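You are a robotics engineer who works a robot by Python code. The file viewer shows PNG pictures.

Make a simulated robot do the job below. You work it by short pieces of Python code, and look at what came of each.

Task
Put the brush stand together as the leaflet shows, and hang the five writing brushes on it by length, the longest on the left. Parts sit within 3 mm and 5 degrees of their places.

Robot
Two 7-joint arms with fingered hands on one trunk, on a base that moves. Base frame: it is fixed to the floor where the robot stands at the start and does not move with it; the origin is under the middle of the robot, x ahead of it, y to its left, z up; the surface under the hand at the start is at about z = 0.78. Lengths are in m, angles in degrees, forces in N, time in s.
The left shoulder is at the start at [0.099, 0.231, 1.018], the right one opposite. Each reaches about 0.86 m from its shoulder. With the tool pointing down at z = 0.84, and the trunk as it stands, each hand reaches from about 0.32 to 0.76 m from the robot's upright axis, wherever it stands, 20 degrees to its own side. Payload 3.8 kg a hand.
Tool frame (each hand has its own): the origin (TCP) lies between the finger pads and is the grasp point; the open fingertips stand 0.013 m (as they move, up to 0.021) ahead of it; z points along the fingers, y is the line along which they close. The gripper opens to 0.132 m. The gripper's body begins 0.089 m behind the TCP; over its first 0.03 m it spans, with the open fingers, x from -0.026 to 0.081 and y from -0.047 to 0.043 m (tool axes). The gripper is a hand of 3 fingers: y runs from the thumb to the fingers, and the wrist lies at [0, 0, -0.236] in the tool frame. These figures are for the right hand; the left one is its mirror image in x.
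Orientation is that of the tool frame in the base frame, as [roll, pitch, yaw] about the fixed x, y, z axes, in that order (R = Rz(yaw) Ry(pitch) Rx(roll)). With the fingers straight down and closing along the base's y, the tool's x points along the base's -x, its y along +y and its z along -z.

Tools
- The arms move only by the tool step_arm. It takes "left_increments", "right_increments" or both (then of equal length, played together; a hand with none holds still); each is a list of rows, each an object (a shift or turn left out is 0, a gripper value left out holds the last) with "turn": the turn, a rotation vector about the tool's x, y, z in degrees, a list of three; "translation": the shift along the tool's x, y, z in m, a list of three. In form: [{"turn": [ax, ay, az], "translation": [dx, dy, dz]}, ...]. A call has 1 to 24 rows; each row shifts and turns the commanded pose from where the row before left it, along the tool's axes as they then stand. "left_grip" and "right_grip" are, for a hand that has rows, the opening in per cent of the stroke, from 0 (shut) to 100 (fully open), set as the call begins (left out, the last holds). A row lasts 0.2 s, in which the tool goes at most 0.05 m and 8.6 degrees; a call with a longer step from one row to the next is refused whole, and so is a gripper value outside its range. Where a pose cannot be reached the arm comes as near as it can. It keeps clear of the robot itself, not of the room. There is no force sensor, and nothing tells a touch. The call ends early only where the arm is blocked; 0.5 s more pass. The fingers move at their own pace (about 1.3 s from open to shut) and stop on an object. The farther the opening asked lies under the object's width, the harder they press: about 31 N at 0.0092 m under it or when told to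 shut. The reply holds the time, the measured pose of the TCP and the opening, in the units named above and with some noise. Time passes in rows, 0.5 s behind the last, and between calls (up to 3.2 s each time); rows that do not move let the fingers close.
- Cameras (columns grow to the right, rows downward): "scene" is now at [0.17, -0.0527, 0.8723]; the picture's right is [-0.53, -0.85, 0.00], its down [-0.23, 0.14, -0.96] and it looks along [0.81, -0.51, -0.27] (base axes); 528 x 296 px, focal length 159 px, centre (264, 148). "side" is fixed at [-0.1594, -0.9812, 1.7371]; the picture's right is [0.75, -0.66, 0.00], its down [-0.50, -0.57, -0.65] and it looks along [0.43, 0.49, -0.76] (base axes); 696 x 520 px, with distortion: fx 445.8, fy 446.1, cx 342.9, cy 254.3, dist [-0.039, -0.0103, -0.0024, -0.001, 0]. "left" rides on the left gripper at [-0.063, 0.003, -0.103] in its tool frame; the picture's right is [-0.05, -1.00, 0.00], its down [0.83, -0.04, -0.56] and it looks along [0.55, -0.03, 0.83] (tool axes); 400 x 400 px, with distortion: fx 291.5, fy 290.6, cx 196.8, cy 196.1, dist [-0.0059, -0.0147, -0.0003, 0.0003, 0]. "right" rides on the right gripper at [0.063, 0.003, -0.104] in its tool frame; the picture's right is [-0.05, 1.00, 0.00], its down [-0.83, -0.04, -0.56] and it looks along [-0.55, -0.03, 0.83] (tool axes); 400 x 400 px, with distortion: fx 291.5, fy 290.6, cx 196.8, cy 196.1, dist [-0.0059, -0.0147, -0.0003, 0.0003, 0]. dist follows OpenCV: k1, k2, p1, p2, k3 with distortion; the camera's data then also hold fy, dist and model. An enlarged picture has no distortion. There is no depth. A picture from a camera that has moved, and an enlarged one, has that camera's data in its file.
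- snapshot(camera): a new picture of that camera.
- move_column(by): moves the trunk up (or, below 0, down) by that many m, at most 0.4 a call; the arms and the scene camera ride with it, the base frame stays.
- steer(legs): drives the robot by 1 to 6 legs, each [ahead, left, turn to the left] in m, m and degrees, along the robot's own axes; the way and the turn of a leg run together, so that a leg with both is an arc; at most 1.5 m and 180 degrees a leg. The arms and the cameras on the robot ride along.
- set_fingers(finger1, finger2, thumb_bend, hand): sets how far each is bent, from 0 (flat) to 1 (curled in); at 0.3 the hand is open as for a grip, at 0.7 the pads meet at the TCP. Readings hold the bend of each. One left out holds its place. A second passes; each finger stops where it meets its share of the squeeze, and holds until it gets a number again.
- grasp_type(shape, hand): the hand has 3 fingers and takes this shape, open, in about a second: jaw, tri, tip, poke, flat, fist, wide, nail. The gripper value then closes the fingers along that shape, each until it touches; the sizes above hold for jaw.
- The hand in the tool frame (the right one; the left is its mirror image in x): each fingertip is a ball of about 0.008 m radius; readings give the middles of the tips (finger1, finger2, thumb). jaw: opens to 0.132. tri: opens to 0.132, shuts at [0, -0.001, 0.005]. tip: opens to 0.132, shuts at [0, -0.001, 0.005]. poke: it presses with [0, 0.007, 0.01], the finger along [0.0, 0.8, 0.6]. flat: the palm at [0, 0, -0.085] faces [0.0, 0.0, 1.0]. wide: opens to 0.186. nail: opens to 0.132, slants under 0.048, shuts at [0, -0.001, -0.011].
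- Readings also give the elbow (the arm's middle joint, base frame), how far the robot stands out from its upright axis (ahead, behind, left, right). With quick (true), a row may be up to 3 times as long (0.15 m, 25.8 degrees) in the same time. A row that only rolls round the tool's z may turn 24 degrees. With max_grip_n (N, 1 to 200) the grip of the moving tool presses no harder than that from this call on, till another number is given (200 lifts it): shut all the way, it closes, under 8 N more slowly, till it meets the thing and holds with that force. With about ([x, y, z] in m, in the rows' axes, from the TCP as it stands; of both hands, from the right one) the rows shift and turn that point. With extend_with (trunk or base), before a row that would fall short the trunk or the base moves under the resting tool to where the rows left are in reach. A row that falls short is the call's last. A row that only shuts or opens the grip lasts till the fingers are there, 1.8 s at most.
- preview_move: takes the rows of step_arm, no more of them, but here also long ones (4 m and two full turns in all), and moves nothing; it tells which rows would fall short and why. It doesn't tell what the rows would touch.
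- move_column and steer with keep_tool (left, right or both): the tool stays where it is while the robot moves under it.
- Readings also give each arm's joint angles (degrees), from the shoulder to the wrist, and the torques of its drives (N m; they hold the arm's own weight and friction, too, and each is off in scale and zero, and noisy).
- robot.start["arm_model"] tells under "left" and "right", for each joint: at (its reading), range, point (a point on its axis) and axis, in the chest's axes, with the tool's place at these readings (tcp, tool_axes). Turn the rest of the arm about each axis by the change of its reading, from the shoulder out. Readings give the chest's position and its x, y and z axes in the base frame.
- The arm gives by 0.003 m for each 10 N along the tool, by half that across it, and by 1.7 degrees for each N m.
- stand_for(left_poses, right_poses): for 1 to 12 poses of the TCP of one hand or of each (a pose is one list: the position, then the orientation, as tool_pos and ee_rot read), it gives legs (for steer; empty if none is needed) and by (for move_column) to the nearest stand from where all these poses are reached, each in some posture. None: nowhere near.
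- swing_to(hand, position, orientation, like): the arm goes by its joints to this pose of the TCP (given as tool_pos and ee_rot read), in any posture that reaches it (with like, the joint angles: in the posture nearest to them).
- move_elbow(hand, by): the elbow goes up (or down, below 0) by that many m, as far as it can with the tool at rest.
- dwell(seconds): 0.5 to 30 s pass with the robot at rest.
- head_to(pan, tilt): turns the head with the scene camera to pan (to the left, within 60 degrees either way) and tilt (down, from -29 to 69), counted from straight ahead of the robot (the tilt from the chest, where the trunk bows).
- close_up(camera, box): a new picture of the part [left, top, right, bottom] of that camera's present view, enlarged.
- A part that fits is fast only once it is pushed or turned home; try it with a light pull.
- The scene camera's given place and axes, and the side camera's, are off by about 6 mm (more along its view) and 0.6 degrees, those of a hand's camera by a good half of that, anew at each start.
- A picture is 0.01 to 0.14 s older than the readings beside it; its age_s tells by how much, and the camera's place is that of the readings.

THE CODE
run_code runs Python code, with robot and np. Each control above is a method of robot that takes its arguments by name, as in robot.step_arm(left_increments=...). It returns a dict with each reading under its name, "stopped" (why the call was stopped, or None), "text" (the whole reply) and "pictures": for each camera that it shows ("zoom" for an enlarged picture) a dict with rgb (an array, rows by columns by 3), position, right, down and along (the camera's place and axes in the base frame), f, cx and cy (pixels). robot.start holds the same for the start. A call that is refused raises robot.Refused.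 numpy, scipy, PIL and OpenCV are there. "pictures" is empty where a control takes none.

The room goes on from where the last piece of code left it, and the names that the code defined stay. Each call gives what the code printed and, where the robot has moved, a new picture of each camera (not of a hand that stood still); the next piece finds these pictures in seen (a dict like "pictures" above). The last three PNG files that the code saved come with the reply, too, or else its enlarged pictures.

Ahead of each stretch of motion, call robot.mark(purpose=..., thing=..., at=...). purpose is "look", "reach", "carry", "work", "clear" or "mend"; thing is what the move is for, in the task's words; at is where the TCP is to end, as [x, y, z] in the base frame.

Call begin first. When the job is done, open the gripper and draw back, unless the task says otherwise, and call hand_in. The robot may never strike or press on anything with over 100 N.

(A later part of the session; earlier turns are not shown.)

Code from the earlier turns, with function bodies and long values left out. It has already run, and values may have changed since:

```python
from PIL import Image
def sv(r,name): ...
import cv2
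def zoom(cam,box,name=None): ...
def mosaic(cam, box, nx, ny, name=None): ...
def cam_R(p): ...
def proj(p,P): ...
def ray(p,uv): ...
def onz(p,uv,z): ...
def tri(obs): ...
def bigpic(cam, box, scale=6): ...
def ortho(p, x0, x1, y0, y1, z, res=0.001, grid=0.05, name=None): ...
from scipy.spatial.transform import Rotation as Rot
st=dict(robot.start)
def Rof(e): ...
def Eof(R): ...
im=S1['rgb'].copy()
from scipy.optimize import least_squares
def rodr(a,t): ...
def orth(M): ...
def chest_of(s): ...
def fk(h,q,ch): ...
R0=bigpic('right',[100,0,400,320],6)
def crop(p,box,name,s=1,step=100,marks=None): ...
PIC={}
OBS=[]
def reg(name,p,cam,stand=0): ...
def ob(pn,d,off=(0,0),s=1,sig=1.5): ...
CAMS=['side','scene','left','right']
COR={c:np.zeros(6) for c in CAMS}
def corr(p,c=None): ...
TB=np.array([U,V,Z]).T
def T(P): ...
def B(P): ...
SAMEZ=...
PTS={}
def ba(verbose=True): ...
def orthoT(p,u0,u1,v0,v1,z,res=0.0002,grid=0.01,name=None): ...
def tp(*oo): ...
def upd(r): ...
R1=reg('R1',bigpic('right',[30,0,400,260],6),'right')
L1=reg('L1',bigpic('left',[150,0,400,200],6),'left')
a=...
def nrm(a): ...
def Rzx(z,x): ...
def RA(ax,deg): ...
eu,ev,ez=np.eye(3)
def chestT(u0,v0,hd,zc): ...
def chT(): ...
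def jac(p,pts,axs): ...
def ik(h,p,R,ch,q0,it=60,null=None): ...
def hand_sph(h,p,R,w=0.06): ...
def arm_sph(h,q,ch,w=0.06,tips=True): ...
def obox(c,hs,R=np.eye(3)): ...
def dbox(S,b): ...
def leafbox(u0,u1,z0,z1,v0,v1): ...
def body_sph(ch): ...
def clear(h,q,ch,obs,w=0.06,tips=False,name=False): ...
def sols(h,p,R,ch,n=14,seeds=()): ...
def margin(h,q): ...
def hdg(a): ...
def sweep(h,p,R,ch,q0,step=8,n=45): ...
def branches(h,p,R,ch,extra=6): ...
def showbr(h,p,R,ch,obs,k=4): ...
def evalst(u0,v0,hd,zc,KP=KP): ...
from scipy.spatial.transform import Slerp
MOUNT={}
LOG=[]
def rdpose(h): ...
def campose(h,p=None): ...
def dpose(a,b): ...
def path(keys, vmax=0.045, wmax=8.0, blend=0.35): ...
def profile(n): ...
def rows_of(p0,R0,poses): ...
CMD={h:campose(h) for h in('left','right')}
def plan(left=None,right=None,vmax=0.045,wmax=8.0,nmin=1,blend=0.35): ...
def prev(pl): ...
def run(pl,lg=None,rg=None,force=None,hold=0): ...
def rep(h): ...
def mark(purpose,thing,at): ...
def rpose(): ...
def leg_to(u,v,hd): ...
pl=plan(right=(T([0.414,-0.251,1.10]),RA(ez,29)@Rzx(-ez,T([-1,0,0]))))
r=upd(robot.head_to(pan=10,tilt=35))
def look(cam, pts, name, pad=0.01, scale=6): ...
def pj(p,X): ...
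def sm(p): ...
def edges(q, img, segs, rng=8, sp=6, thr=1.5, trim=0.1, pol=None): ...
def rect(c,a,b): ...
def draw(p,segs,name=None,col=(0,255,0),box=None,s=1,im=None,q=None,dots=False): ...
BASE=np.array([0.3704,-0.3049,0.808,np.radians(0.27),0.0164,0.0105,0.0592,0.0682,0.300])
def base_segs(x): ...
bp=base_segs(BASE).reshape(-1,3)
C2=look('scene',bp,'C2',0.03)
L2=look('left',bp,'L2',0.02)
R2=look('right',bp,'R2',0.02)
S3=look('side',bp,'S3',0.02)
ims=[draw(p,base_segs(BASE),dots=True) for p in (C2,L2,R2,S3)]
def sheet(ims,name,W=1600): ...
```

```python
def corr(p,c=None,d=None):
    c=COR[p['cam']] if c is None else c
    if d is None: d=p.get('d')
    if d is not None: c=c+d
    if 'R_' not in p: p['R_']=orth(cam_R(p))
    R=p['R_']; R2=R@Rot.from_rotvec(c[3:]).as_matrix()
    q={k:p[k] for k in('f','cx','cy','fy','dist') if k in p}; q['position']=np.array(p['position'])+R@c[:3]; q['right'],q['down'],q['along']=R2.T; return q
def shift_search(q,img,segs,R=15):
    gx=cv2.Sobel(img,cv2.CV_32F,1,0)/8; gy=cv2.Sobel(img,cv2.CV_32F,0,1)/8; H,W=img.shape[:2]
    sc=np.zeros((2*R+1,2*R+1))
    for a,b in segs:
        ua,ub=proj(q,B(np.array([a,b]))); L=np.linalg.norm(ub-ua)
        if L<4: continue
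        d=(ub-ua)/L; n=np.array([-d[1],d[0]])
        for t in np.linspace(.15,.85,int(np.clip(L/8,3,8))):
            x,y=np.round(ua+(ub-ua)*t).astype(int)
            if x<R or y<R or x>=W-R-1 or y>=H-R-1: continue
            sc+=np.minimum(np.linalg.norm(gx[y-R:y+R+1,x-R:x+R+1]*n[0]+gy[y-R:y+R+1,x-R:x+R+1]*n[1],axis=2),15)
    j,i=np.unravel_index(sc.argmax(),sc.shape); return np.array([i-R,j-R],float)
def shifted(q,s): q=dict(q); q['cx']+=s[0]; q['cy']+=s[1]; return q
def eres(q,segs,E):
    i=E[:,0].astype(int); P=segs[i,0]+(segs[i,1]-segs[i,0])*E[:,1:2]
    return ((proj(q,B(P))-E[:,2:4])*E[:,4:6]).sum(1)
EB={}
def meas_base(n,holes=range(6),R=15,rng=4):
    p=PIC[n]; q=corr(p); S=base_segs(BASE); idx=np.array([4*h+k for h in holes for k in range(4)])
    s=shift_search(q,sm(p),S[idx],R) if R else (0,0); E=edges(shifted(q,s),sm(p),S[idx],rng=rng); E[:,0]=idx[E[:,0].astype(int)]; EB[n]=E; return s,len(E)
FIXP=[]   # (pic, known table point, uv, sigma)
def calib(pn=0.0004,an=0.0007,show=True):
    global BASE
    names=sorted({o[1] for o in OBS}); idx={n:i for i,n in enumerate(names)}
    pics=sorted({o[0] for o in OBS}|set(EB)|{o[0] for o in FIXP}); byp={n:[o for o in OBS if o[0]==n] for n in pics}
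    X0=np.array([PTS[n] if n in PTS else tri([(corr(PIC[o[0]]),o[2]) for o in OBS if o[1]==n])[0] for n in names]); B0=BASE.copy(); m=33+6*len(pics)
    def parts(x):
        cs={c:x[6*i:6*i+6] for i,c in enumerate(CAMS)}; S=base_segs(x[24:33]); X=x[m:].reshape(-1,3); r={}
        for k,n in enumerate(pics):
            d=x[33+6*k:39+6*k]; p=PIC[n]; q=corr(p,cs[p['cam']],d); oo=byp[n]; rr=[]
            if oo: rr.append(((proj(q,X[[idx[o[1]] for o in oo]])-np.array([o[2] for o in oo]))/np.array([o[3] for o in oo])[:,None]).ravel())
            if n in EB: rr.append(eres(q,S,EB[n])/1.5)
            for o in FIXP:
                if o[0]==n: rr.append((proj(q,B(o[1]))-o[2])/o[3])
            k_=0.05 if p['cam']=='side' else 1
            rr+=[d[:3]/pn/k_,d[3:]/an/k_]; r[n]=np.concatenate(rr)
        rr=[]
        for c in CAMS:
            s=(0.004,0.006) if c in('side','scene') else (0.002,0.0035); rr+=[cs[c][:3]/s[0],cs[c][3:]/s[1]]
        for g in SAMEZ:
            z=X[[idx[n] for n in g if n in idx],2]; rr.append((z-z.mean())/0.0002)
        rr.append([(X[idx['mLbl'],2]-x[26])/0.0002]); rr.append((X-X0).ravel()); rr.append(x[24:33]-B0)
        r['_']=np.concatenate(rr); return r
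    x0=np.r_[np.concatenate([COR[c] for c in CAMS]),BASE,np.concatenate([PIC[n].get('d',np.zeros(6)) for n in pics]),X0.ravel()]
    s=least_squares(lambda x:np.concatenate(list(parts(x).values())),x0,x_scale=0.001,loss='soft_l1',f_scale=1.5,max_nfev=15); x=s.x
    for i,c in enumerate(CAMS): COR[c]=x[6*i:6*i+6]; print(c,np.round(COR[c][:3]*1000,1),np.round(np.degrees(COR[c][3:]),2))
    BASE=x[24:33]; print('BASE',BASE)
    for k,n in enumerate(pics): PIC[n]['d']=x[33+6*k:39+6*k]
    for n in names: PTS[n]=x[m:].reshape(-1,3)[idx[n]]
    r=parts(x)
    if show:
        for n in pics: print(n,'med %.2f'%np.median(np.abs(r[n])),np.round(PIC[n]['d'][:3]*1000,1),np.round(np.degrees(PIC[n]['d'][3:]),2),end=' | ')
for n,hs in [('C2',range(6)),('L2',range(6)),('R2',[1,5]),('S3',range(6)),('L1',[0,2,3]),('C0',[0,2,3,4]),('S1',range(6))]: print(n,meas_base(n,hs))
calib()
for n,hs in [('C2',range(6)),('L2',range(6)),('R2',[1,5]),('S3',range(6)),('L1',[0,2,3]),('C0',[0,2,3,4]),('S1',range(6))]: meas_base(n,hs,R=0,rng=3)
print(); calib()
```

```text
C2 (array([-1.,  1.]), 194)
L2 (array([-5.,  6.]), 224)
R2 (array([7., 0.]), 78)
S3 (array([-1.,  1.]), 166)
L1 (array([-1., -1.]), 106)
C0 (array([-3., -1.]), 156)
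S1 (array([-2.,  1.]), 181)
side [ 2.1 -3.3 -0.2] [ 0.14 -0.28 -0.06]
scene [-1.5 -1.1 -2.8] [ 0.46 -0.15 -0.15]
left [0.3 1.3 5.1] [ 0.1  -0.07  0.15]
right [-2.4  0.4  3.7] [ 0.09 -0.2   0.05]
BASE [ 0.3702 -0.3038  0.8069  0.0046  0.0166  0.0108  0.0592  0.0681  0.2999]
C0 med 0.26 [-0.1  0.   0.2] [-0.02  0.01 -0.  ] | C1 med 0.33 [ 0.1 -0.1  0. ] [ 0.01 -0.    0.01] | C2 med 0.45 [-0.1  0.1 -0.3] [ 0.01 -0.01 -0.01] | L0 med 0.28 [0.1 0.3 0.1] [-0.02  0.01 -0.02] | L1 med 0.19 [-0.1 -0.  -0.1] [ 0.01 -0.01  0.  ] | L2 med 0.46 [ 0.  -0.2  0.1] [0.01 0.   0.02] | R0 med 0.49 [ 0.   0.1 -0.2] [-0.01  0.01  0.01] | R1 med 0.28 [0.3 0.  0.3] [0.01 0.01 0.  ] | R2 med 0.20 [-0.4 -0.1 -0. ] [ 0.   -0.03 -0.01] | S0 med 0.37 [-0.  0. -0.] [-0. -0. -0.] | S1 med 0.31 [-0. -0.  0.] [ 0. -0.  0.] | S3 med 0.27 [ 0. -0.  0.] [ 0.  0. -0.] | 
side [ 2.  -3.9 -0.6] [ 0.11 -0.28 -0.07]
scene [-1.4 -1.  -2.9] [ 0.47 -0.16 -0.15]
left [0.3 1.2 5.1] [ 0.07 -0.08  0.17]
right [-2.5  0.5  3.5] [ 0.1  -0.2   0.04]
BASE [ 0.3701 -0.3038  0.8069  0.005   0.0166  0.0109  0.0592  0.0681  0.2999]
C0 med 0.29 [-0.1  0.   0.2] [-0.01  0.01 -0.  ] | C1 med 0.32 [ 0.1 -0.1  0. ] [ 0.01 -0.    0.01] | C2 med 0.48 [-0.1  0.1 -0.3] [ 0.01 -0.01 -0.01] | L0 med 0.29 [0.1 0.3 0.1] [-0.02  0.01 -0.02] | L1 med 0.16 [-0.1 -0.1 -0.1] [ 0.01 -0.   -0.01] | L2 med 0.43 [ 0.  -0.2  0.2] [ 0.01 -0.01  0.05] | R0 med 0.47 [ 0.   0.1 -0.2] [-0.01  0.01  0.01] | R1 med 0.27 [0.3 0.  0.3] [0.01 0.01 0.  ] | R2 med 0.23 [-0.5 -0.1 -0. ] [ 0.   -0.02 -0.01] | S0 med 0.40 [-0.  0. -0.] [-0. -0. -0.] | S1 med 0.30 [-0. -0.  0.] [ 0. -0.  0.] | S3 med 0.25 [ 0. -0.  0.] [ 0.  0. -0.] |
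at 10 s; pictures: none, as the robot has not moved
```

```python
def box_segs(lo,hi):
    # 12 edges with their two face normals
    lo,hi=np.array(lo,float),np.array(hi,float); out=[]
    for k in range(3):
        i,j=[a for a in range(3) if a!=k]
        for si in(0,1):
            for sj in(0,1):
                a=lo.copy(); a[i]=(lo,hi)[si][i]; a[j]=(lo,hi)[sj][j]; b=a.copy(); b[k]=hi[k]
                out.append((a,b,np.eye(3)[i]*(2*si-1),np.eye(3)[j]*(2*sj-1)))
    return out
def hit_boxes(P,c,boxes,eps=0.0006):
    d=c-P; L=np.linalg.norm(d,axis=1); d=d/L[:,None]; d[np.abs(d)<1e-9]=1e-9; hid=np.zeros(len(P),bool)
    for lo,hi in boxes:
        t0=(np.array(lo)+eps-P)/d; t1=(np.array(hi)-eps-P)/d; tn=np.minimum(t0,t1).max(1); tf=np.maximum(t0,t1).min(1)
        hid|=(tn<tf)&(tf>0)&(tn<L)
    return hid
class Obj:
    # boxes(dims) and extra(dims) in its own frame; pose p,R in the table frame
    def __init__(s,boxes,dims,p,R,extra=None): s.boxes=boxes; s.dims=np.array(dims,float); s.p=np.array(p,float); s.R=R; s.extra=extra
    def local(s,dims=None):
        d=s.dims if dims is None else dims
        L=[e for b in s.boxes(d) for e in box_segs(*b)]
        if s.extra: L+=s.extra(d)
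        return np.array(L)
    def segs(s,x=None,dims=None):
        p,R=(s.p,s.R) if x is None else (s.p+x[:3],Rot.from_rotvec(x[3:6]).as_matrix()@s.R)
        return s.local(dims)[:,:2]@R.T+p
    def vis(s,q,sil=False):
        c=(T(q['position'])-s.p)@s.R; L=s.local(); d=c-L[:,0]; d/=np.linalg.norm(d,axis=1,keepdims=True)
        f1=(d*L[:,2]).sum(1)>0.0; f2=(d*L[:,3]).sum(1)>0.0
        same=np.abs(L[:,2]-L[:,3]).sum(1)<1e-6
        return np.where(((f1^f2)|(same&f1)) if sil else (f1|f2))[0]
    def meas(s,p,rng=5,R=0,sil=True,keep=None,thr=2.5,others=()):
        q=corr(p); S=s.segs(); idx=s.vis(q,sil)
        sh=shift_search(q,sm(p),S[idx],R) if R else (0,0)
        E=edges(shifted(q,sh),sm(p),S[idx],rng=rng,thr=thr); E[:,0]=idx[E[:,0].astype(int)]
        L=s.local(); i=E[:,0].astype(int); P=L[i,0]+(L[i,1]-L[i,0])*E[:,1:2]
        ok=~hit_boxes(P,(T(q['position'])-s.p)@s.R,s.boxes(s.dims)); Pw=P@s.R.T+s.p
        for o in others: ok&=~hit_boxes((Pw-o.p)@o.R,(T(q['position'])-o.p)@o.R,o.boxes(o.dims))
        if keep is not None: ok&=keep(P,p)
        return E[ok]
    def fit(s,pics,rngs=(8,4,3),R=0,dims=False,prior=(0.005,0.05),sil=True,keep=None,thr=2.5,others=(),quiet=False):
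        p0,R0=s.p.copy(),s.R.copy()
        for it,rg in enumerate(rngs):
            Es=[s.meas(p,rg,R if it==0 else 0,sil,keep,thr,others) for p in pics]; qs=[corr(p) for p in pics]; nd=len(s.dims) if dims else 0
            pp=np.broadcast_to(prior[0],3); pr=np.broadcast_to(prior[1],3)
            def f(x):
                S=s.segs(x,s.dims+x[6:] if dims else None)
                return np.concatenate([eres(q,S,E) for q,E in zip(qs,Es)]+[(s.p+x[:3]-p0)/pp,(Rot.from_rotvec(x[3:6])*Rot.from_matrix(s.R@R0.T)).as_rotvec()/pr,x[6:]/0.002])
            r=least_squares(f,np.zeros(6+nd),x_scale=0.001,loss='cauchy',f_scale=max(1.0,rg/4)); x=r.x
            s.p=s.p+x[:3]; s.R=Rot.from_rotvec(x[3:6]).as_matrix()@s.R
            if dims: s.dims=s.dims+x[6:]
        S=s.segs(); s.E=Es
        if not quiet: print('p',s.p,'moved',*dpose((s.p,s.R),(p0,R0)),'n,med',[(len(E),round(float(np.median(np.abs(eres(q,S,E)))),2) if len(E) else 0) for q,E in zip(qs,Es)],s.dims if dims else '')
    def show(s,p,im=None,col=(0,255,0),**k):
        return draw(p,s.segs()[s.vis(corr(p))],im=im,col=col,dots=True,**k)
def post_boxes(d):
    tw,tl,kw,kl,sw,sl=d
    return [([-tw/2,-tw/2,0],[tw/2,tw/2,tl]),([-kw/2,-kw/2,tl],[kw/2,kw/2,tl+kl]),([-sw/2,-sw/2,tl+kl],[sw/2,sw/2,tl+kl+sl])]
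PD=[0.0156,0.018,0.024,0.070,0.019,0.212]
P1=Obj(post_boxes,PD,(0.459,-0.0755,0.7915),Rzx((0.0145,-0.3,-0.003),ez)); P2=Obj(post_boxes,PD,(0.517,-0.0765,0.7915),Rzx((-0.002,-0.3,-0.003),ez))
for P in(P1,P2): P.fit([R1,L1,S3,R0,C2],dims=True,rngs=(10,6,3),others=(P1,P2))
sheet([P2.show(R1,P1.show(R1,box=(600,0,2220,700)),box=(600,0,2220,700))],'a.png')
```

```text
p [ 0.4579 -0.0777  0.7938] moved [-1.1 -2.2  2.3] [ 0.54 -0.89  0.19] n,med [(149, 0.39), (103, 0.37), (57, 0.78), (77, 0.62), (79, 1.26)] [0.0154 0.0188 0.0234 0.0695 0.0187 0.2096]
p [ 0.5169 -0.0776  0.7912] moved [-0.1 -1.1 -0.3] [-0.2   0.11  0.06] n,med [(147, 0.39), (105, 1.36), (47, 0.59), (79, 0.26), (77, 0.55)] [0.0154 0.0189 0.0238 0.0709 0.0185 0.21  ]
at 10 s; pictures: a.png
```

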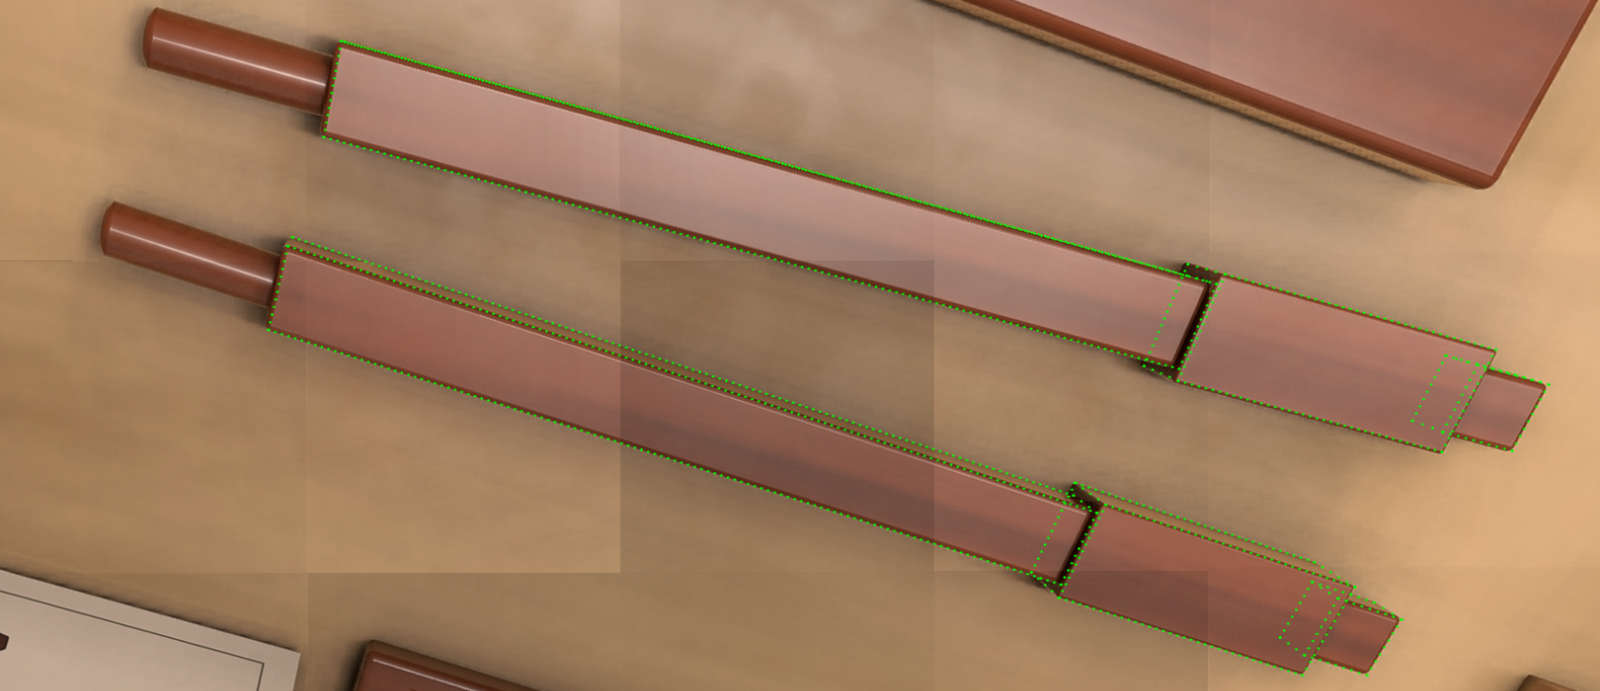

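```python
PD=[0.0156,0.019,0.0238,0.070,0.0187,0.210]
for P in(P1,P2): P.dims=np.array(PD); print(P.p+P.R[:,2]*0.125,P.R[:,2])
ax=P2.R[:,2].copy(); ax[2]=0; g=P2.p+P2.R[:,2]*0.125; Rg=Rzx(-ez,-ax)
pl=plan(left=[(g+(-0.01,0,0.13),Rg),(g+(0,0,0.05),Rg)])
if prev(pl):
    mark('reach','the far post',g+(0,0,0.005)); run(pl,lg=0.034)
print(st['left_fingertips'],st['left_bend'],dpose(campose('left'),rdpose('left')))
```

```text
[ 0.4644 -0.2025  0.7915] [ 0.0518 -0.9985 -0.0187]
[ 0.5162 -0.2026  0.7904] [-0.0057 -1.     -0.0065]
13 rows: every row is in reach
left at [ 0.5155 -0.202   0.8389] err [-0.6  0.6 -1.4] [ 0.04  0.04 -0.01] w 0.0334 q [  86   61  -83   93  -91   73 -101] elb [0.435 0.072 1.161]
[[-0.0121, 0.0249, 0.0052], [0.0116, 0.0242, 0.0047], [-0.0003, -0.0258, 0.004]] [0.6, 0.6, 0.6] (array([-1.1, -0.3,  1.5]), array([ 0.03, -0.07,  0.07]))
at 14 s; pictures: scene, left, side
```

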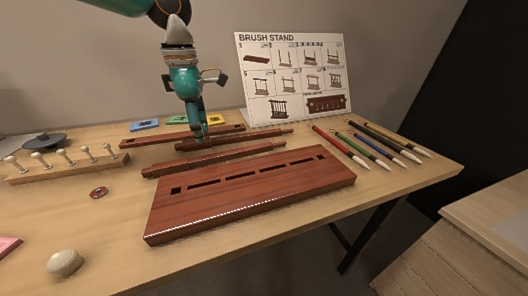

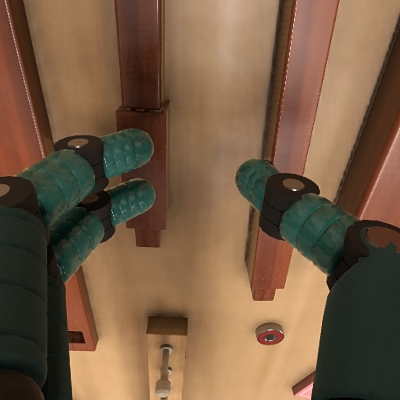

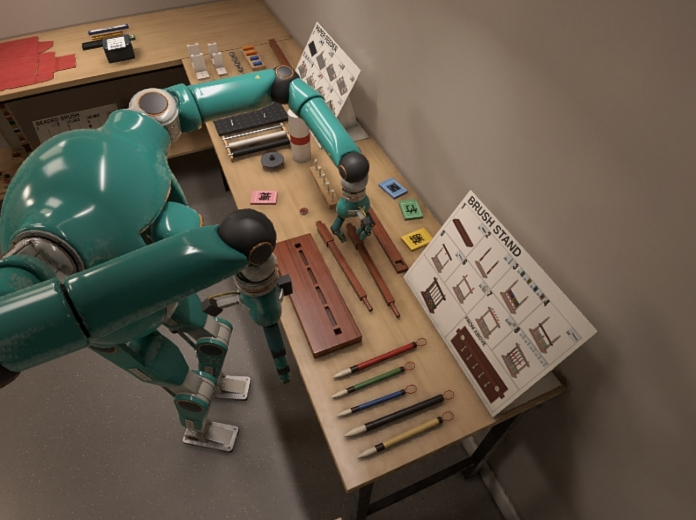

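```python
L3=reg('L3',bigpic('left',[0,0,400,400],4),'left')
S4=reg('S4',bigpic('side',[250,150,450,370],6),'side')
a=orthoT(S4,0.28,0.80,-0.50,0.12,0.80,res=0.0006,grid=0.05)
Image.fromarray(a).save('a.png')
im=P1.show(L3,s=0.7); P2.show(L3,im,s=0.7,name='b.png')
```

```text
Traceback (most recent call last):
  File "code31", line 3, in <module>
    a=orthoT(S4,0.28,0.80,-0.50,0.12,0.80,res=0.0006,grid=0.05)
  File "code14", line 7, in orthoT
    im=np.ascontiguousarray(cv2.remap(p['rgb'],uv[...,0],uv[...,1],cv2.INTER_CUBIC))
                                      ~^^^^^^^
KeyError: 'rgb'
at 14 s; pictures: 420_zoom.png, 421_zoom.png, 422_zoom.png
```

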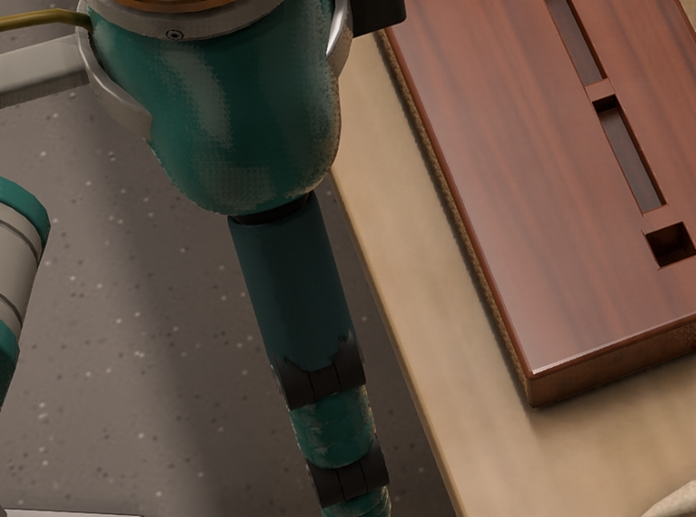

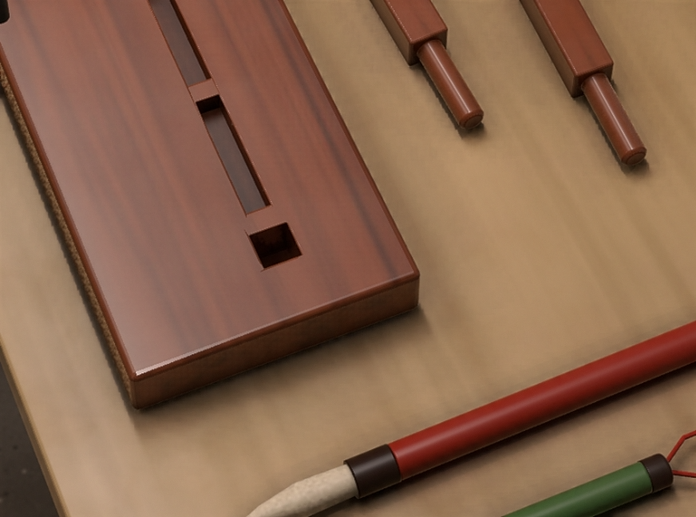

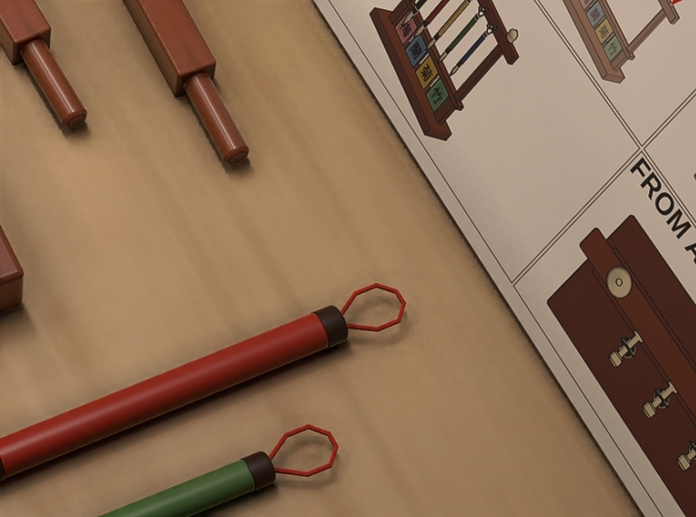

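```python
def orthoT(p,u0,u1,v0,v1,z,res=0.0002,grid=0.01,name=None):
    q=corr(p); us=np.arange(u1,u0,-res); vs=np.arange(v1,v0,-res)
    X,Y=np.meshgrid(us,vs,indexing='ij'); P=B(np.stack([X,Y,np.full_like(X,z)],-1)); uv=proj(q,P).astype(np.float32)
    im=np.ascontiguousarray(cv2.remap(p['rgb'],uv[...,0],uv[...,1],cv2.INTER_CUBIC)); im[((P-q['position'])@q['along'])<=0]=0
    if grid:
        for gx in np.arange(np.ceil(u0/grid)*grid,u1,grid):
            r=int(round((u1-gx)/res)); cv2.putText(im,'%.2f'%gx,(2,r+4),0,0.35,(0,255,255),1)
            for gy in np.arange(np.ceil(v0/grid)*grid,v1,grid): cv2.drawMarker(im,(int(round((v1-gy)/res)),r),(0,255,255),0,3,1)
        for gy in np.arange(np.ceil(v0/grid)*grid,v1,grid): cv2.putText(im,'%.2f'%gy,(int(round((v1-gy)/res))-15,12),0,0.35,(0,255,255),1)
    if name: Image.fromarray(im).save(name)
    return im
a=orthoT(S4,0.28,0.80,-0.50,0.12,0.80,res=0.0007,grid=0.05,name='a.png')
im=P1.show(L3,s=0.6); im=P2.show(L3,im,s=0.6,name='b.png')
```

```text
Traceback (most recent call last):
  File "code32", line 13, in <module>
    im=P1.show(L3,s=0.6); im=P2.show(L3,im,s=0.6,name='b.png')
TypeError: Obj.show() got multiple values for argument 's'
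at 14 s; pictures: a.png
```

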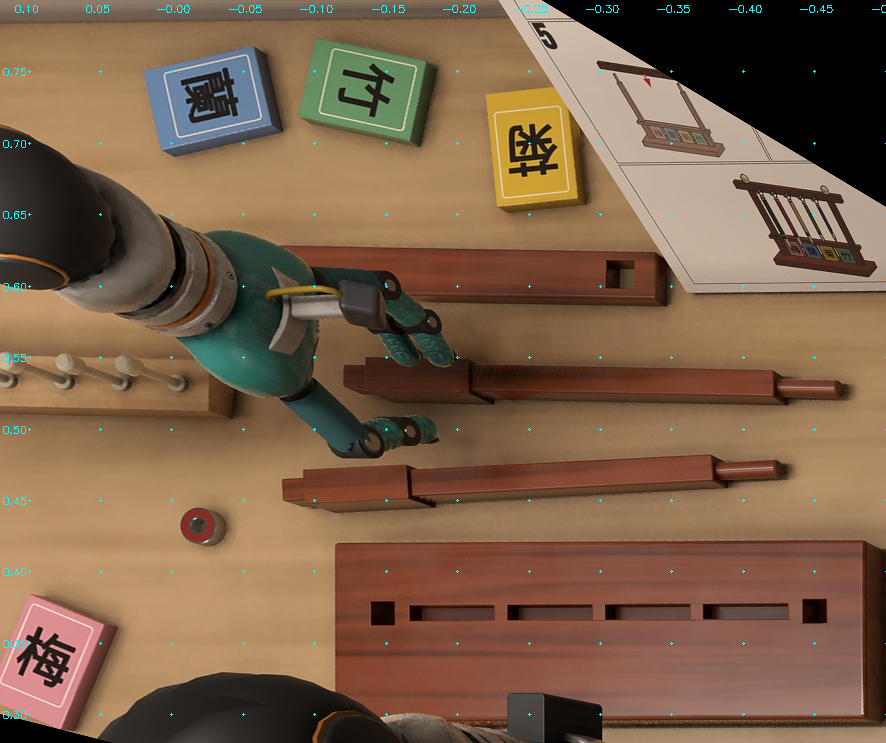

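```python
def _show(o,p,im=None,col=(0,255,0),**k): return draw(p,o.segs()[o.vis(corr(p))],im=im,col=col,dots=True,**k)
Obj.show=_show
def nofinger(P,p):
    return np.ones(len(P),bool)
def teal_mask(p):
    if 'teal' not in p:
        a=cv2.GaussianBlur(p['rgb'],(0,0),1.5).astype(int); m=((a[...,1]>a[...,0]+4)&(a[...,2]>a[...,0])&(np.abs(a[...,1]-a[...,2])<0.3*a[...,1]+3)).astype(np.uint8)
        k=int(p['f']/110)*2+1; p['teal']=cv2.dilate(cv2.morphologyEx(m,cv2.MORPH_OPEN,np.ones((3,3),np.uint8)),np.ones((k,k),np.uint8))>0
    return p['teal']
_meas=Obj.meas
def meas2(o,p,*a,**k):
    E=_meas(o,p,*a,**k)
    if getattr(o,'mask',True) and len(E): E=E[~teal_mask(p)[E[:,3].astype(int),E[:,2].astype(int)]]
    return E
Obj.meas=meas2
P2.p=np.array([0.5385,-0.1205,0.7912]); P2.R=Rzx((-0.028,-1,-0.008),ez)
P2.fit([S4,L3],rngs=(16,8,4,3)); P1.fit([S4,L3],rngs=(8,4,3))
im=P1.show(L3,s=0.6); im=P2.show(L3,im,s=0.6)
c=campose('left'); q=corr(L3)
for t in st['left_fingertips']:
    X=c[0]+c[1]@np.array(t); uv=pj(L3,X)*0.6; rr=0.008*L3['f']*0.6/np.linalg.norm(B(X)-q['position']); cv2.circle(im,tuple(uv.round().astype(int)),int(rr),(255,255,0),1)
Image.fromarray(im).save('b.png')
```

```text
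p [ 0.5364 -0.1216  0.7952] moved [-2.1 -1.1  4. ] [ 0.21 -2.9   0.73] n,med [(78, 0.24), (10, 0.94)] 
p [ 0.4579 -0.0749  0.7916] moved [ 0.   2.8 -2.2] [ 0.34 -0.18  0.3 ] n,med [(96, 0.43), (68, 0.9)]
at 14 s; pictures: b.png
```

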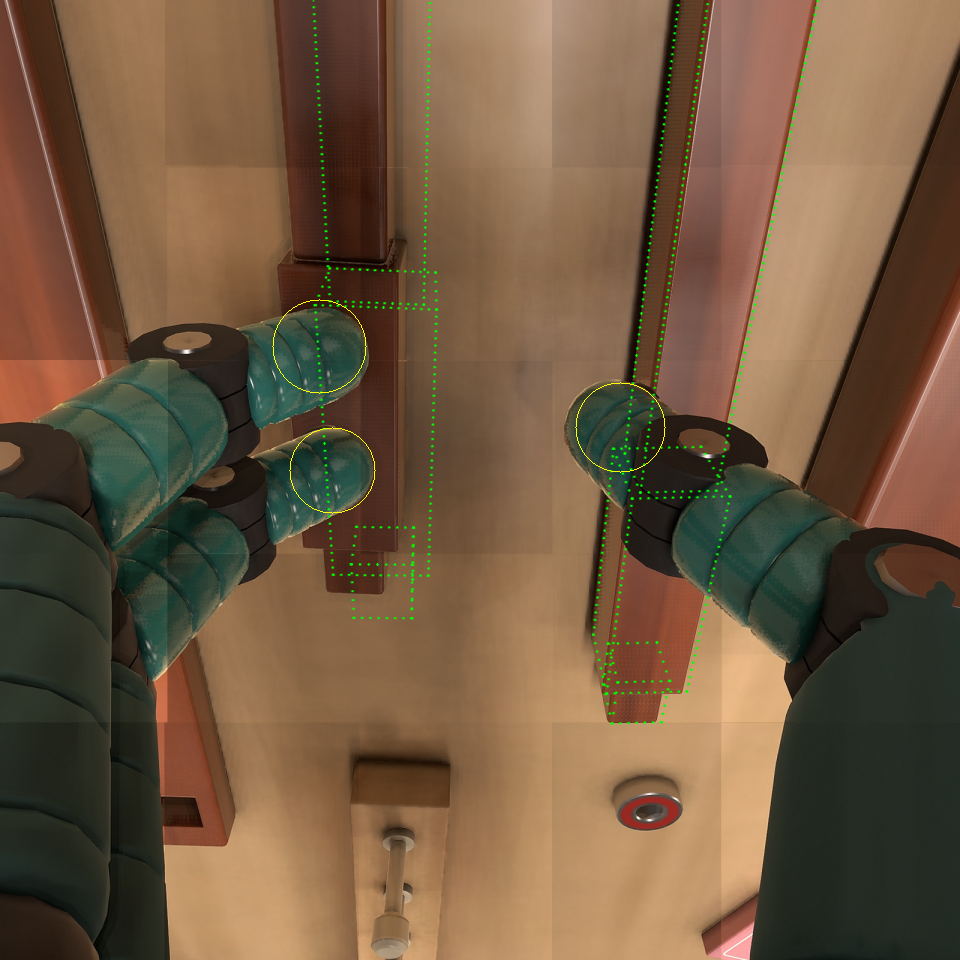

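```python
P2.p=np.array([0.5405,-0.1275,0.7912]); P2.R=Rzx((-0.028,-1,-0.008),ez)
P2.fit([S4,L3],rngs=(24,12,6,3),prior=((0.005,0.005,0.0001),(0.001,0.001,0.05)))
im=P2.show(L3,s=0.5,box=(300,0,1300,1200),name='b.png')
print(P2.p+P2.R[:,2]*0.125,P2.R[:,2],P1.p+P1.R[:,2]*0.125,P1.R[:,2])
```

```text
p [ 0.5435 -0.129   0.7937] moved [ 3.  -1.5  2.5] [-0.01 -0.   -1.08] n,med [(53, 1.62), (84, 0.92)] 
[ 0.5377 -0.2538  0.7927] [-0.0468 -0.9989 -0.0079] [ 0.465  -0.1997  0.7886] [ 0.0571 -0.9981 -0.0244]
at 14 s; pictures: b.png
```

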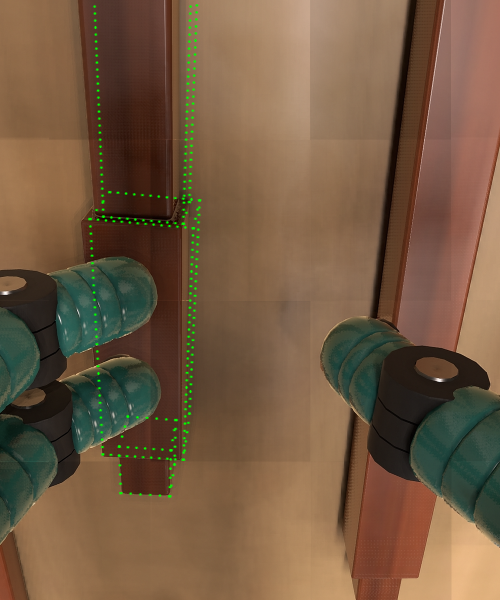

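```python
MODE=['col']
def sm(p):
    k='sm_'+MODE[0]
    if k not in p:
        a=cv2.GaussianBlur(p['rgb'].astype(np.float32),(0,0),0.9)
        if MODE[0]=='int': p[k]=np.sqrt(a)*16
        else:
            l=np.log(a+12); p[k]=np.dstack([np.sqrt(a.mean(2))*(6 if MODE[0]=='col' else 20),(l[...,0]-l[...,1])*200,(l[...,1]-l[...,2])*120]).astype(np.float32)
    return p[k]
def rob(r,s): return np.sign(r)*s*np.sqrt(np.log1p((r/s)**2))
def _fit(o,pics,rngs=(8,4,3),R=0,dims=False,prior=(0.005,0.05),sil=True,keep=None,thr=2.5,others=(),quiet=False,mode='col',frame=np.eye(3)):
    MODE[0]=mode; p0,R0=o.p.copy(),o.R.copy(); d0=o.dims.copy()
    for it,rg in enumerate(rngs):
        Es=[o.meas(p,rg,R if it==0 else 0,sil,keep,thr,others) for p in pics]; qs=[corr(p) for p in pics]; nd=len(o.dims) if dims else 0
        pp=np.broadcast_to(prior[0],3); pr=np.broadcast_to(prior[1],3)
        def f(x):
            S=o.segs(x,o.dims+x[6:] if dims else None)
            return np.concatenate([rob(eres(q,S,E),max(1.0,rg/4))/3 for q,E in zip(qs,Es)]+[(o.p+x[:3]-p0)@frame/pp,(Rot.from_rotvec(x[3:6])*Rot.from_matrix(o.R@R0.T)).as_rotvec()@frame/pr,(x[6:]+(o.dims-d0)[:nd])/0.002])
        r=least_squares(f,np.zeros(6+nd),x_scale=0.001); x=r.x
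        o.p=o.p+x[:3]; o.R=Rot.from_rotvec(x[3:6]).as_matrix()@o.R
        if dims: o.dims=o.dims+x[6:]
    S=o.segs(); o.E=Es
    if not quiet: print('p',o.p,'moved',*dpose((o.p,o.R),(p0,R0)),'n,med',[(len(E),round(float(np.median(np.abs(eres(q,S,E)))),2) if len(E) else 0) for q,E in zip(qs,Es)],o.dims if dims else '')
Obj.fit=_fit
ONTAB=((0.01,0.01,0.0003),(0.002,0.002,0.1))
P2.p=np.array([0.545,-0.1285,0.7912]); P2.R=Rzx((-0.028,-1,-0.0105),ez)
P2.fit([S4,L3],rngs=(24,12,6,3),prior=ONTAB)
P1.p[2]=0.7912; P1.R=Rzx((0.055,-1,-0.0105),ez); P1.fit([S4,L3,R1,L1],rngs=(12,6,3),prior=ONTAB)
im=P2.show(L3,s=0.5,box=(300,0,1300,1250)); P1.show(L3,im,s=0.5,box=(300,0,1300,1250),name='b.png')
print(P2.p+P2.R[:,2]*0.125,P2.R[:,2],P1.p+P1.R[:,2]*0.125,P1.R[:,2])
```

```text
p [ 0.5437 -0.1267  0.7913] moved [-1.3  1.8  0.1] [-0.02 -0.    0.68] n,med [(33, 0.53), (106, 0.66)] 
p [ 0.4581 -0.0766  0.7916] moved [ 0.2 -1.6  0.4] [-0.04 -0.04 -0.22] n,med [(93, 0.55), (41, 1.42), (152, 0.58), (102, 1.42)] 
[ 0.5417 -0.2517  0.79  ] [-0.0161 -0.9998 -0.0101] [ 0.4645 -0.2014  0.7903] [ 0.051  -0.9986 -0.0098]
at 14 s; pictures: b.png
```

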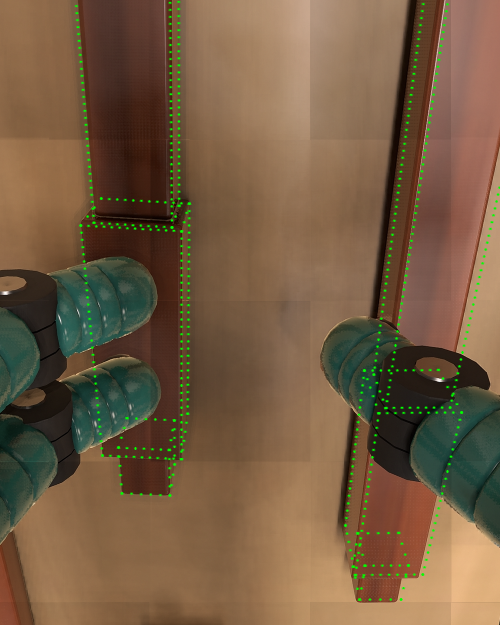

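```python
def grip(h,w,force=None):
    kw={h+'_increments':[{}],h+'_grip':float(w/0.132*100)}
    if force is not None: kw['max_grip_n']=force
    r=upd(robot.step_arm(**kw)); rep(h); print('   tips',st[h+'_fingertips']); return r
ax=P2.R[:,2].copy(); ax[2]=0; g=P2.p+P2.R[:,2]*0.125; Rg=Rzx(-ez,-ax)
pl=plan(left=[(g+(0,0,0.047),Rg),(g+(0,0,0.0055),Rg)],vmax=0.025,blend=0.3)
mark('reach','the far post',g+(0,0,0.005)); run(pl)
L4=look('left',[P2.p,P2.p+P2.R[:,2]*0.19],'L4',0.02,scale=3)
p_old=P2.p.copy(); P2.fit([L4],rngs=(12,6,3),prior=ONTAB)
if np.linalg.norm(P2.p-p_old)<0.003: grip('left',0,force=200)
```

```text
left at [ 0.5472 -0.2513  0.8118] err [ 5.5  0.4 16.3] [ 0.15 -1.98  0.38] w 0.0351 q [  86   49  -84   76  -93   72 -106] elb [0.438 0.012 1.138]
p [ 0.542  -0.1262  0.7913] moved [-1.7  0.6  0. ] [-0.   -0.    0.28] n,med [(8, 0.38)] 
left at [ 0.5473 -0.2526  0.8123] err [ 5.5 -0.8 16.7] [ 0.06 -2.06  0.4 ] w 0.0179 q [  86   49  -84   77  -93   72 -105] elb [0.44  0.012 1.137]
   tips [[-0.0122, 0.023, 0.0051], [0.0113, 0.021, -0.0011], [0.0005, -0.0077, 0.0037]]
at 17 s; pictures: scene, left, side, 433_zoom.png, 434_zoom.png, 435_zoom.png
```

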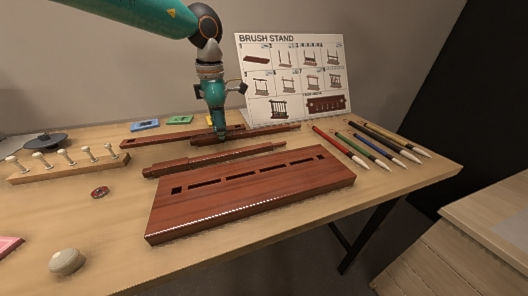

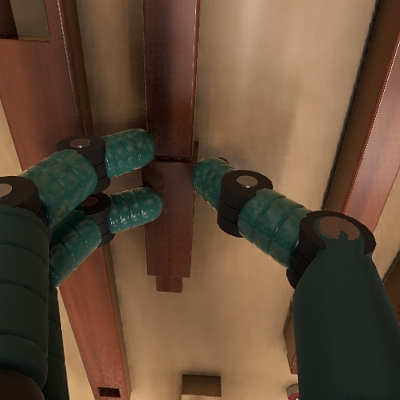

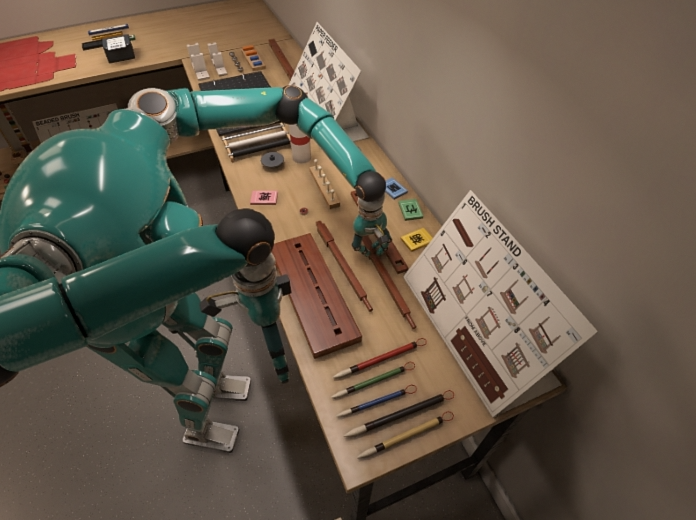

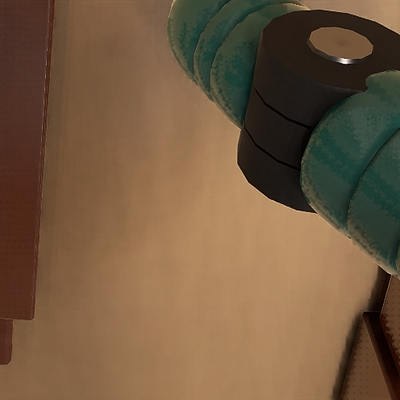

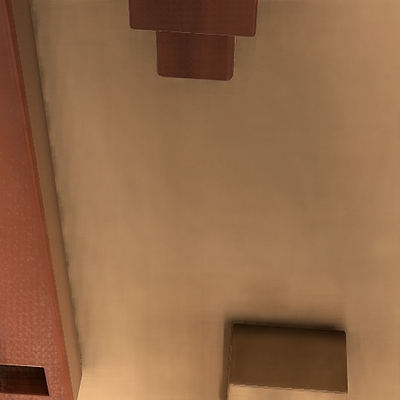

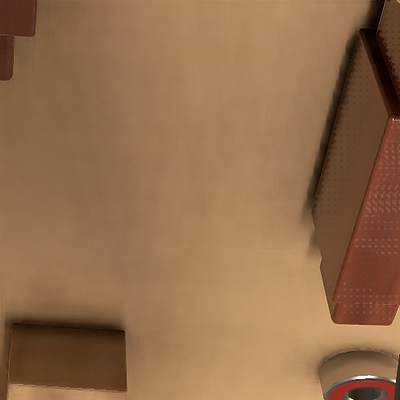

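```python
c=CMD['left']
mark('mend','the far post',c[0]+(0,0,0.045))
run(plan(left=(c[0]+(0,0,0.04),c[1]),vmax=0.025),lg=0.040)
L3=reg('L3b',bigpic('left',[0,0,400,400],3),'left')
S5=reg('S5',bigpic('side',[250,150,450,370],6),'side')
a=orthoT(S5,0.40,0.80,-0.56,0.05,0.80,res=0.0007,grid=0.05,name='a.png')
im=P2.show(L3,s=0.6,name='b.png')
```

```text
left at [ 0.5398 -0.2506  0.8346] err [-1.9  1.1 -0.9] [-0.16 -0.03  0.14] w 0.0404 q [  88   51  -82   79  -90   75 -106] elb [0.44  0.017 1.147]
at 19 s; pictures: scene, left, side, a.png, b.png
```

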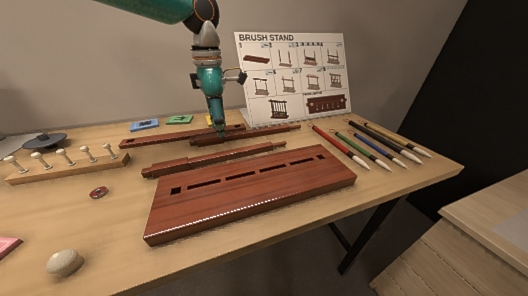

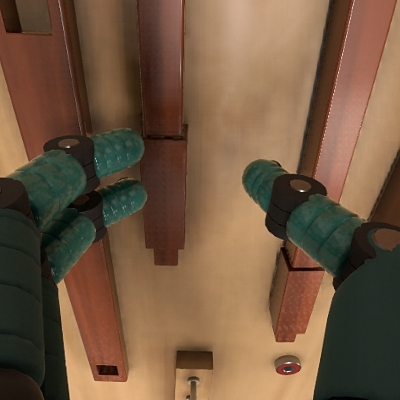

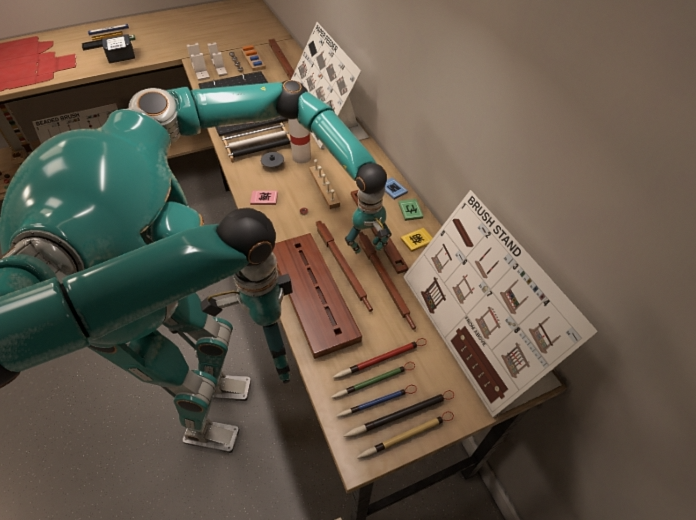

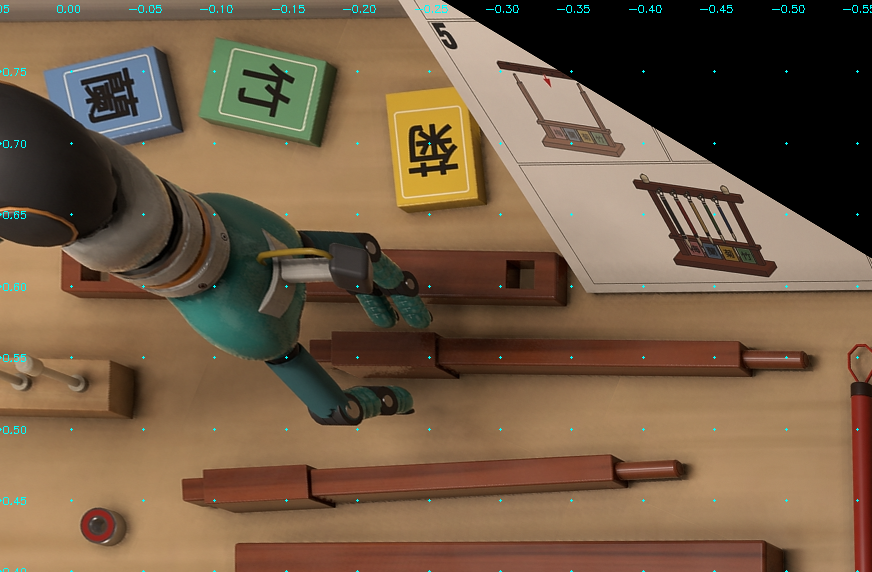

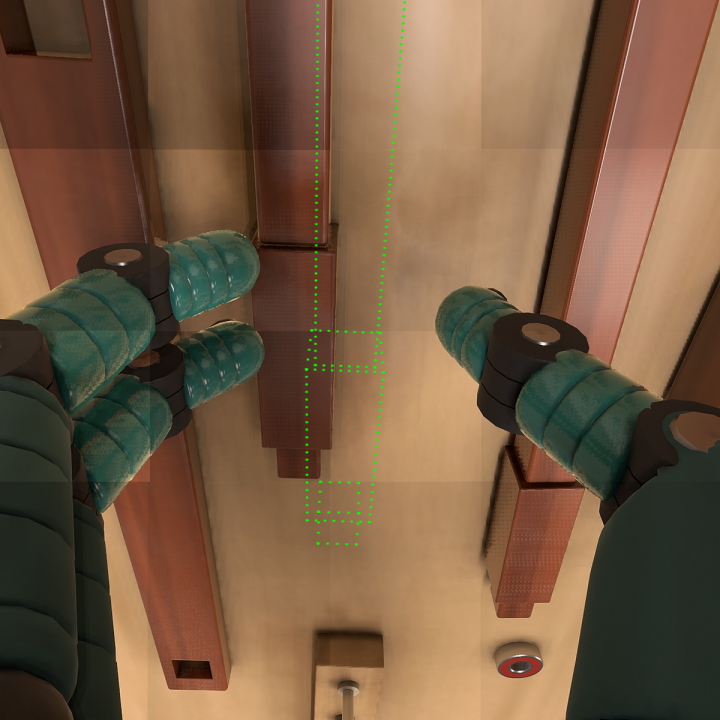

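```python
P2.p=np.array([0.5585,-0.173,0.7913]); P2.R=Rzx((-0.015,-1,-0.0105),ez)
P2.fit([S5,L3],rngs=(20,10,5,3),prior=ONTAB)
ax=P2.R[:,2].copy(); ax[2]=0; g=P2.p+P2.R[:,2]*0.125; Rg=Rzx(-ez,-ax); print(g,ax)
mark('mend','the far post',g+(0,0,0.005))
run(plan(left=[(g+(0,0,0.04),Rg),(g+(0,0,0.028),Rg)],vmax=0.025),lg=0.036)
L4=reg('L4',bigpic('left',[100,0,300,400],2),'left')
p_old=P2.p.copy(); P2.fit([L4],rngs=(12,6,3),prior=ONTAB)
P2.show(L4,name='a.png');
```

```text
p [ 0.557  -0.1721  0.7912] moved [-1.5  0.9 -0.1] [ 0.02 -0.02  0.19] n,med [(46, 1.5), (70, 0.99)] 
[ 0.5556 -0.2971  0.7898] [-0.0118 -0.9999  0.    ]
left at [ 0.5548 -0.2984  0.8161] err [-0.8 -1.3 -1.8] [-0.1  -0.01 -0.11] w 0.0349 q [  88   41  -82   64  -90   75 -110] elb [ 0.43  -0.034  1.132]
p [ 0.5572 -0.1663  0.7912] moved [ 0.2  5.9 -0. ] [ 0.02 -0.    0.29] n,med [(92, 0.53)]
at 20 s; pictures: scene, left, side, a.png
```

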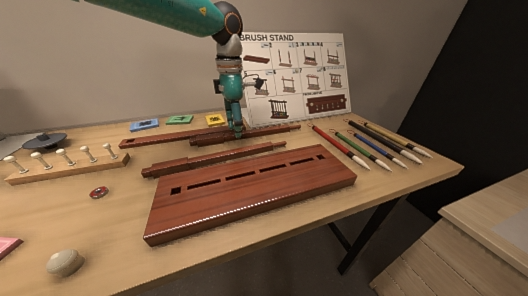

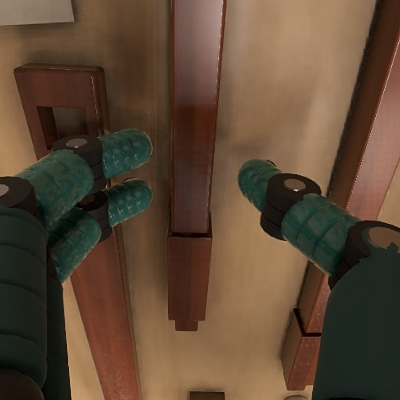

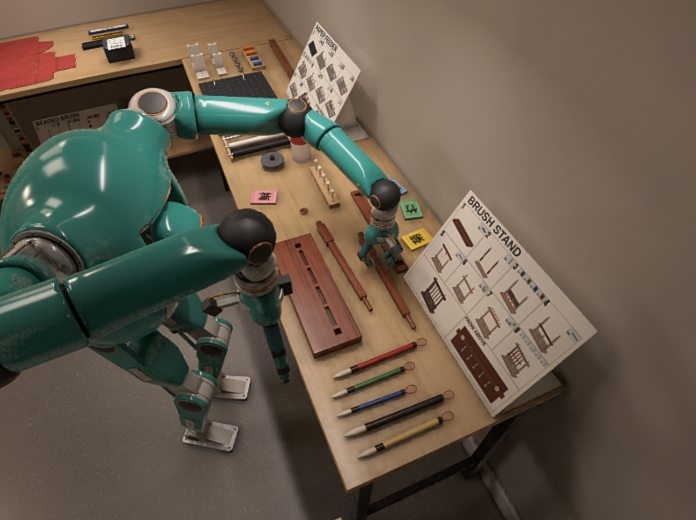

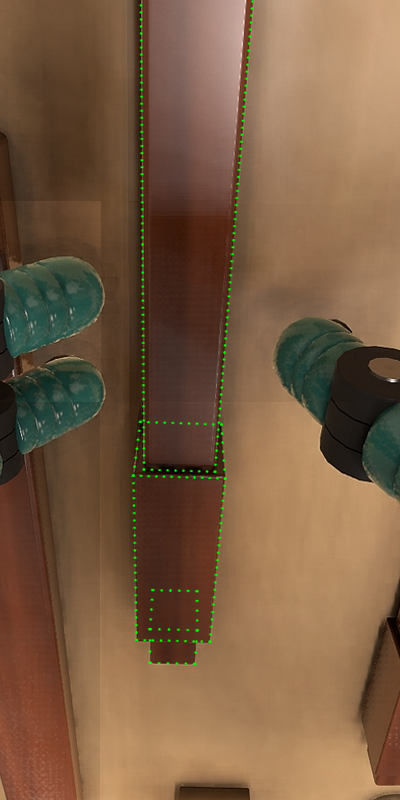

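```python
g=np.array([0.5561,-0.296,0.7968]); Rg=Rzx(-ez,-P2.R[:,2]*(1,1,0))
mark('reach','the far post',g)
run(plan(left=(g,Rg),vmax=0.012))
c=campose('left')
if abs(c[0][2]-g[2])<0.003: grip('left',0,force=200)
print(st['left_joint torques'])
```

```text
left at [ 0.556  -0.2991  0.797 ] err [-0.1 -3.1  0.2] [-0.16 -0.01  0.06] w 0.0349 q [  87   39  -83   62  -90   73 -111] elb [ 0.428 -0.04   1.115]
left at [ 0.5547 -0.297   0.7968] err [-1.4 -1.  -0. ] [-0.01  0.04  0.11] w 0.0143 q [  87   40  -83   62  -90   73 -111] elb [ 0.426 -0.041  1.119]
   tips [[-0.012, 0.0157, 0.0048], [0.0119, 0.0148, 0.005], [0.0004, -0.0138, 0.0029]]
[19.36, 5.48, 5.19, -0.27, 0.1, 0.08, -0.02]
at 23 s; pictures: scene, left, side
```

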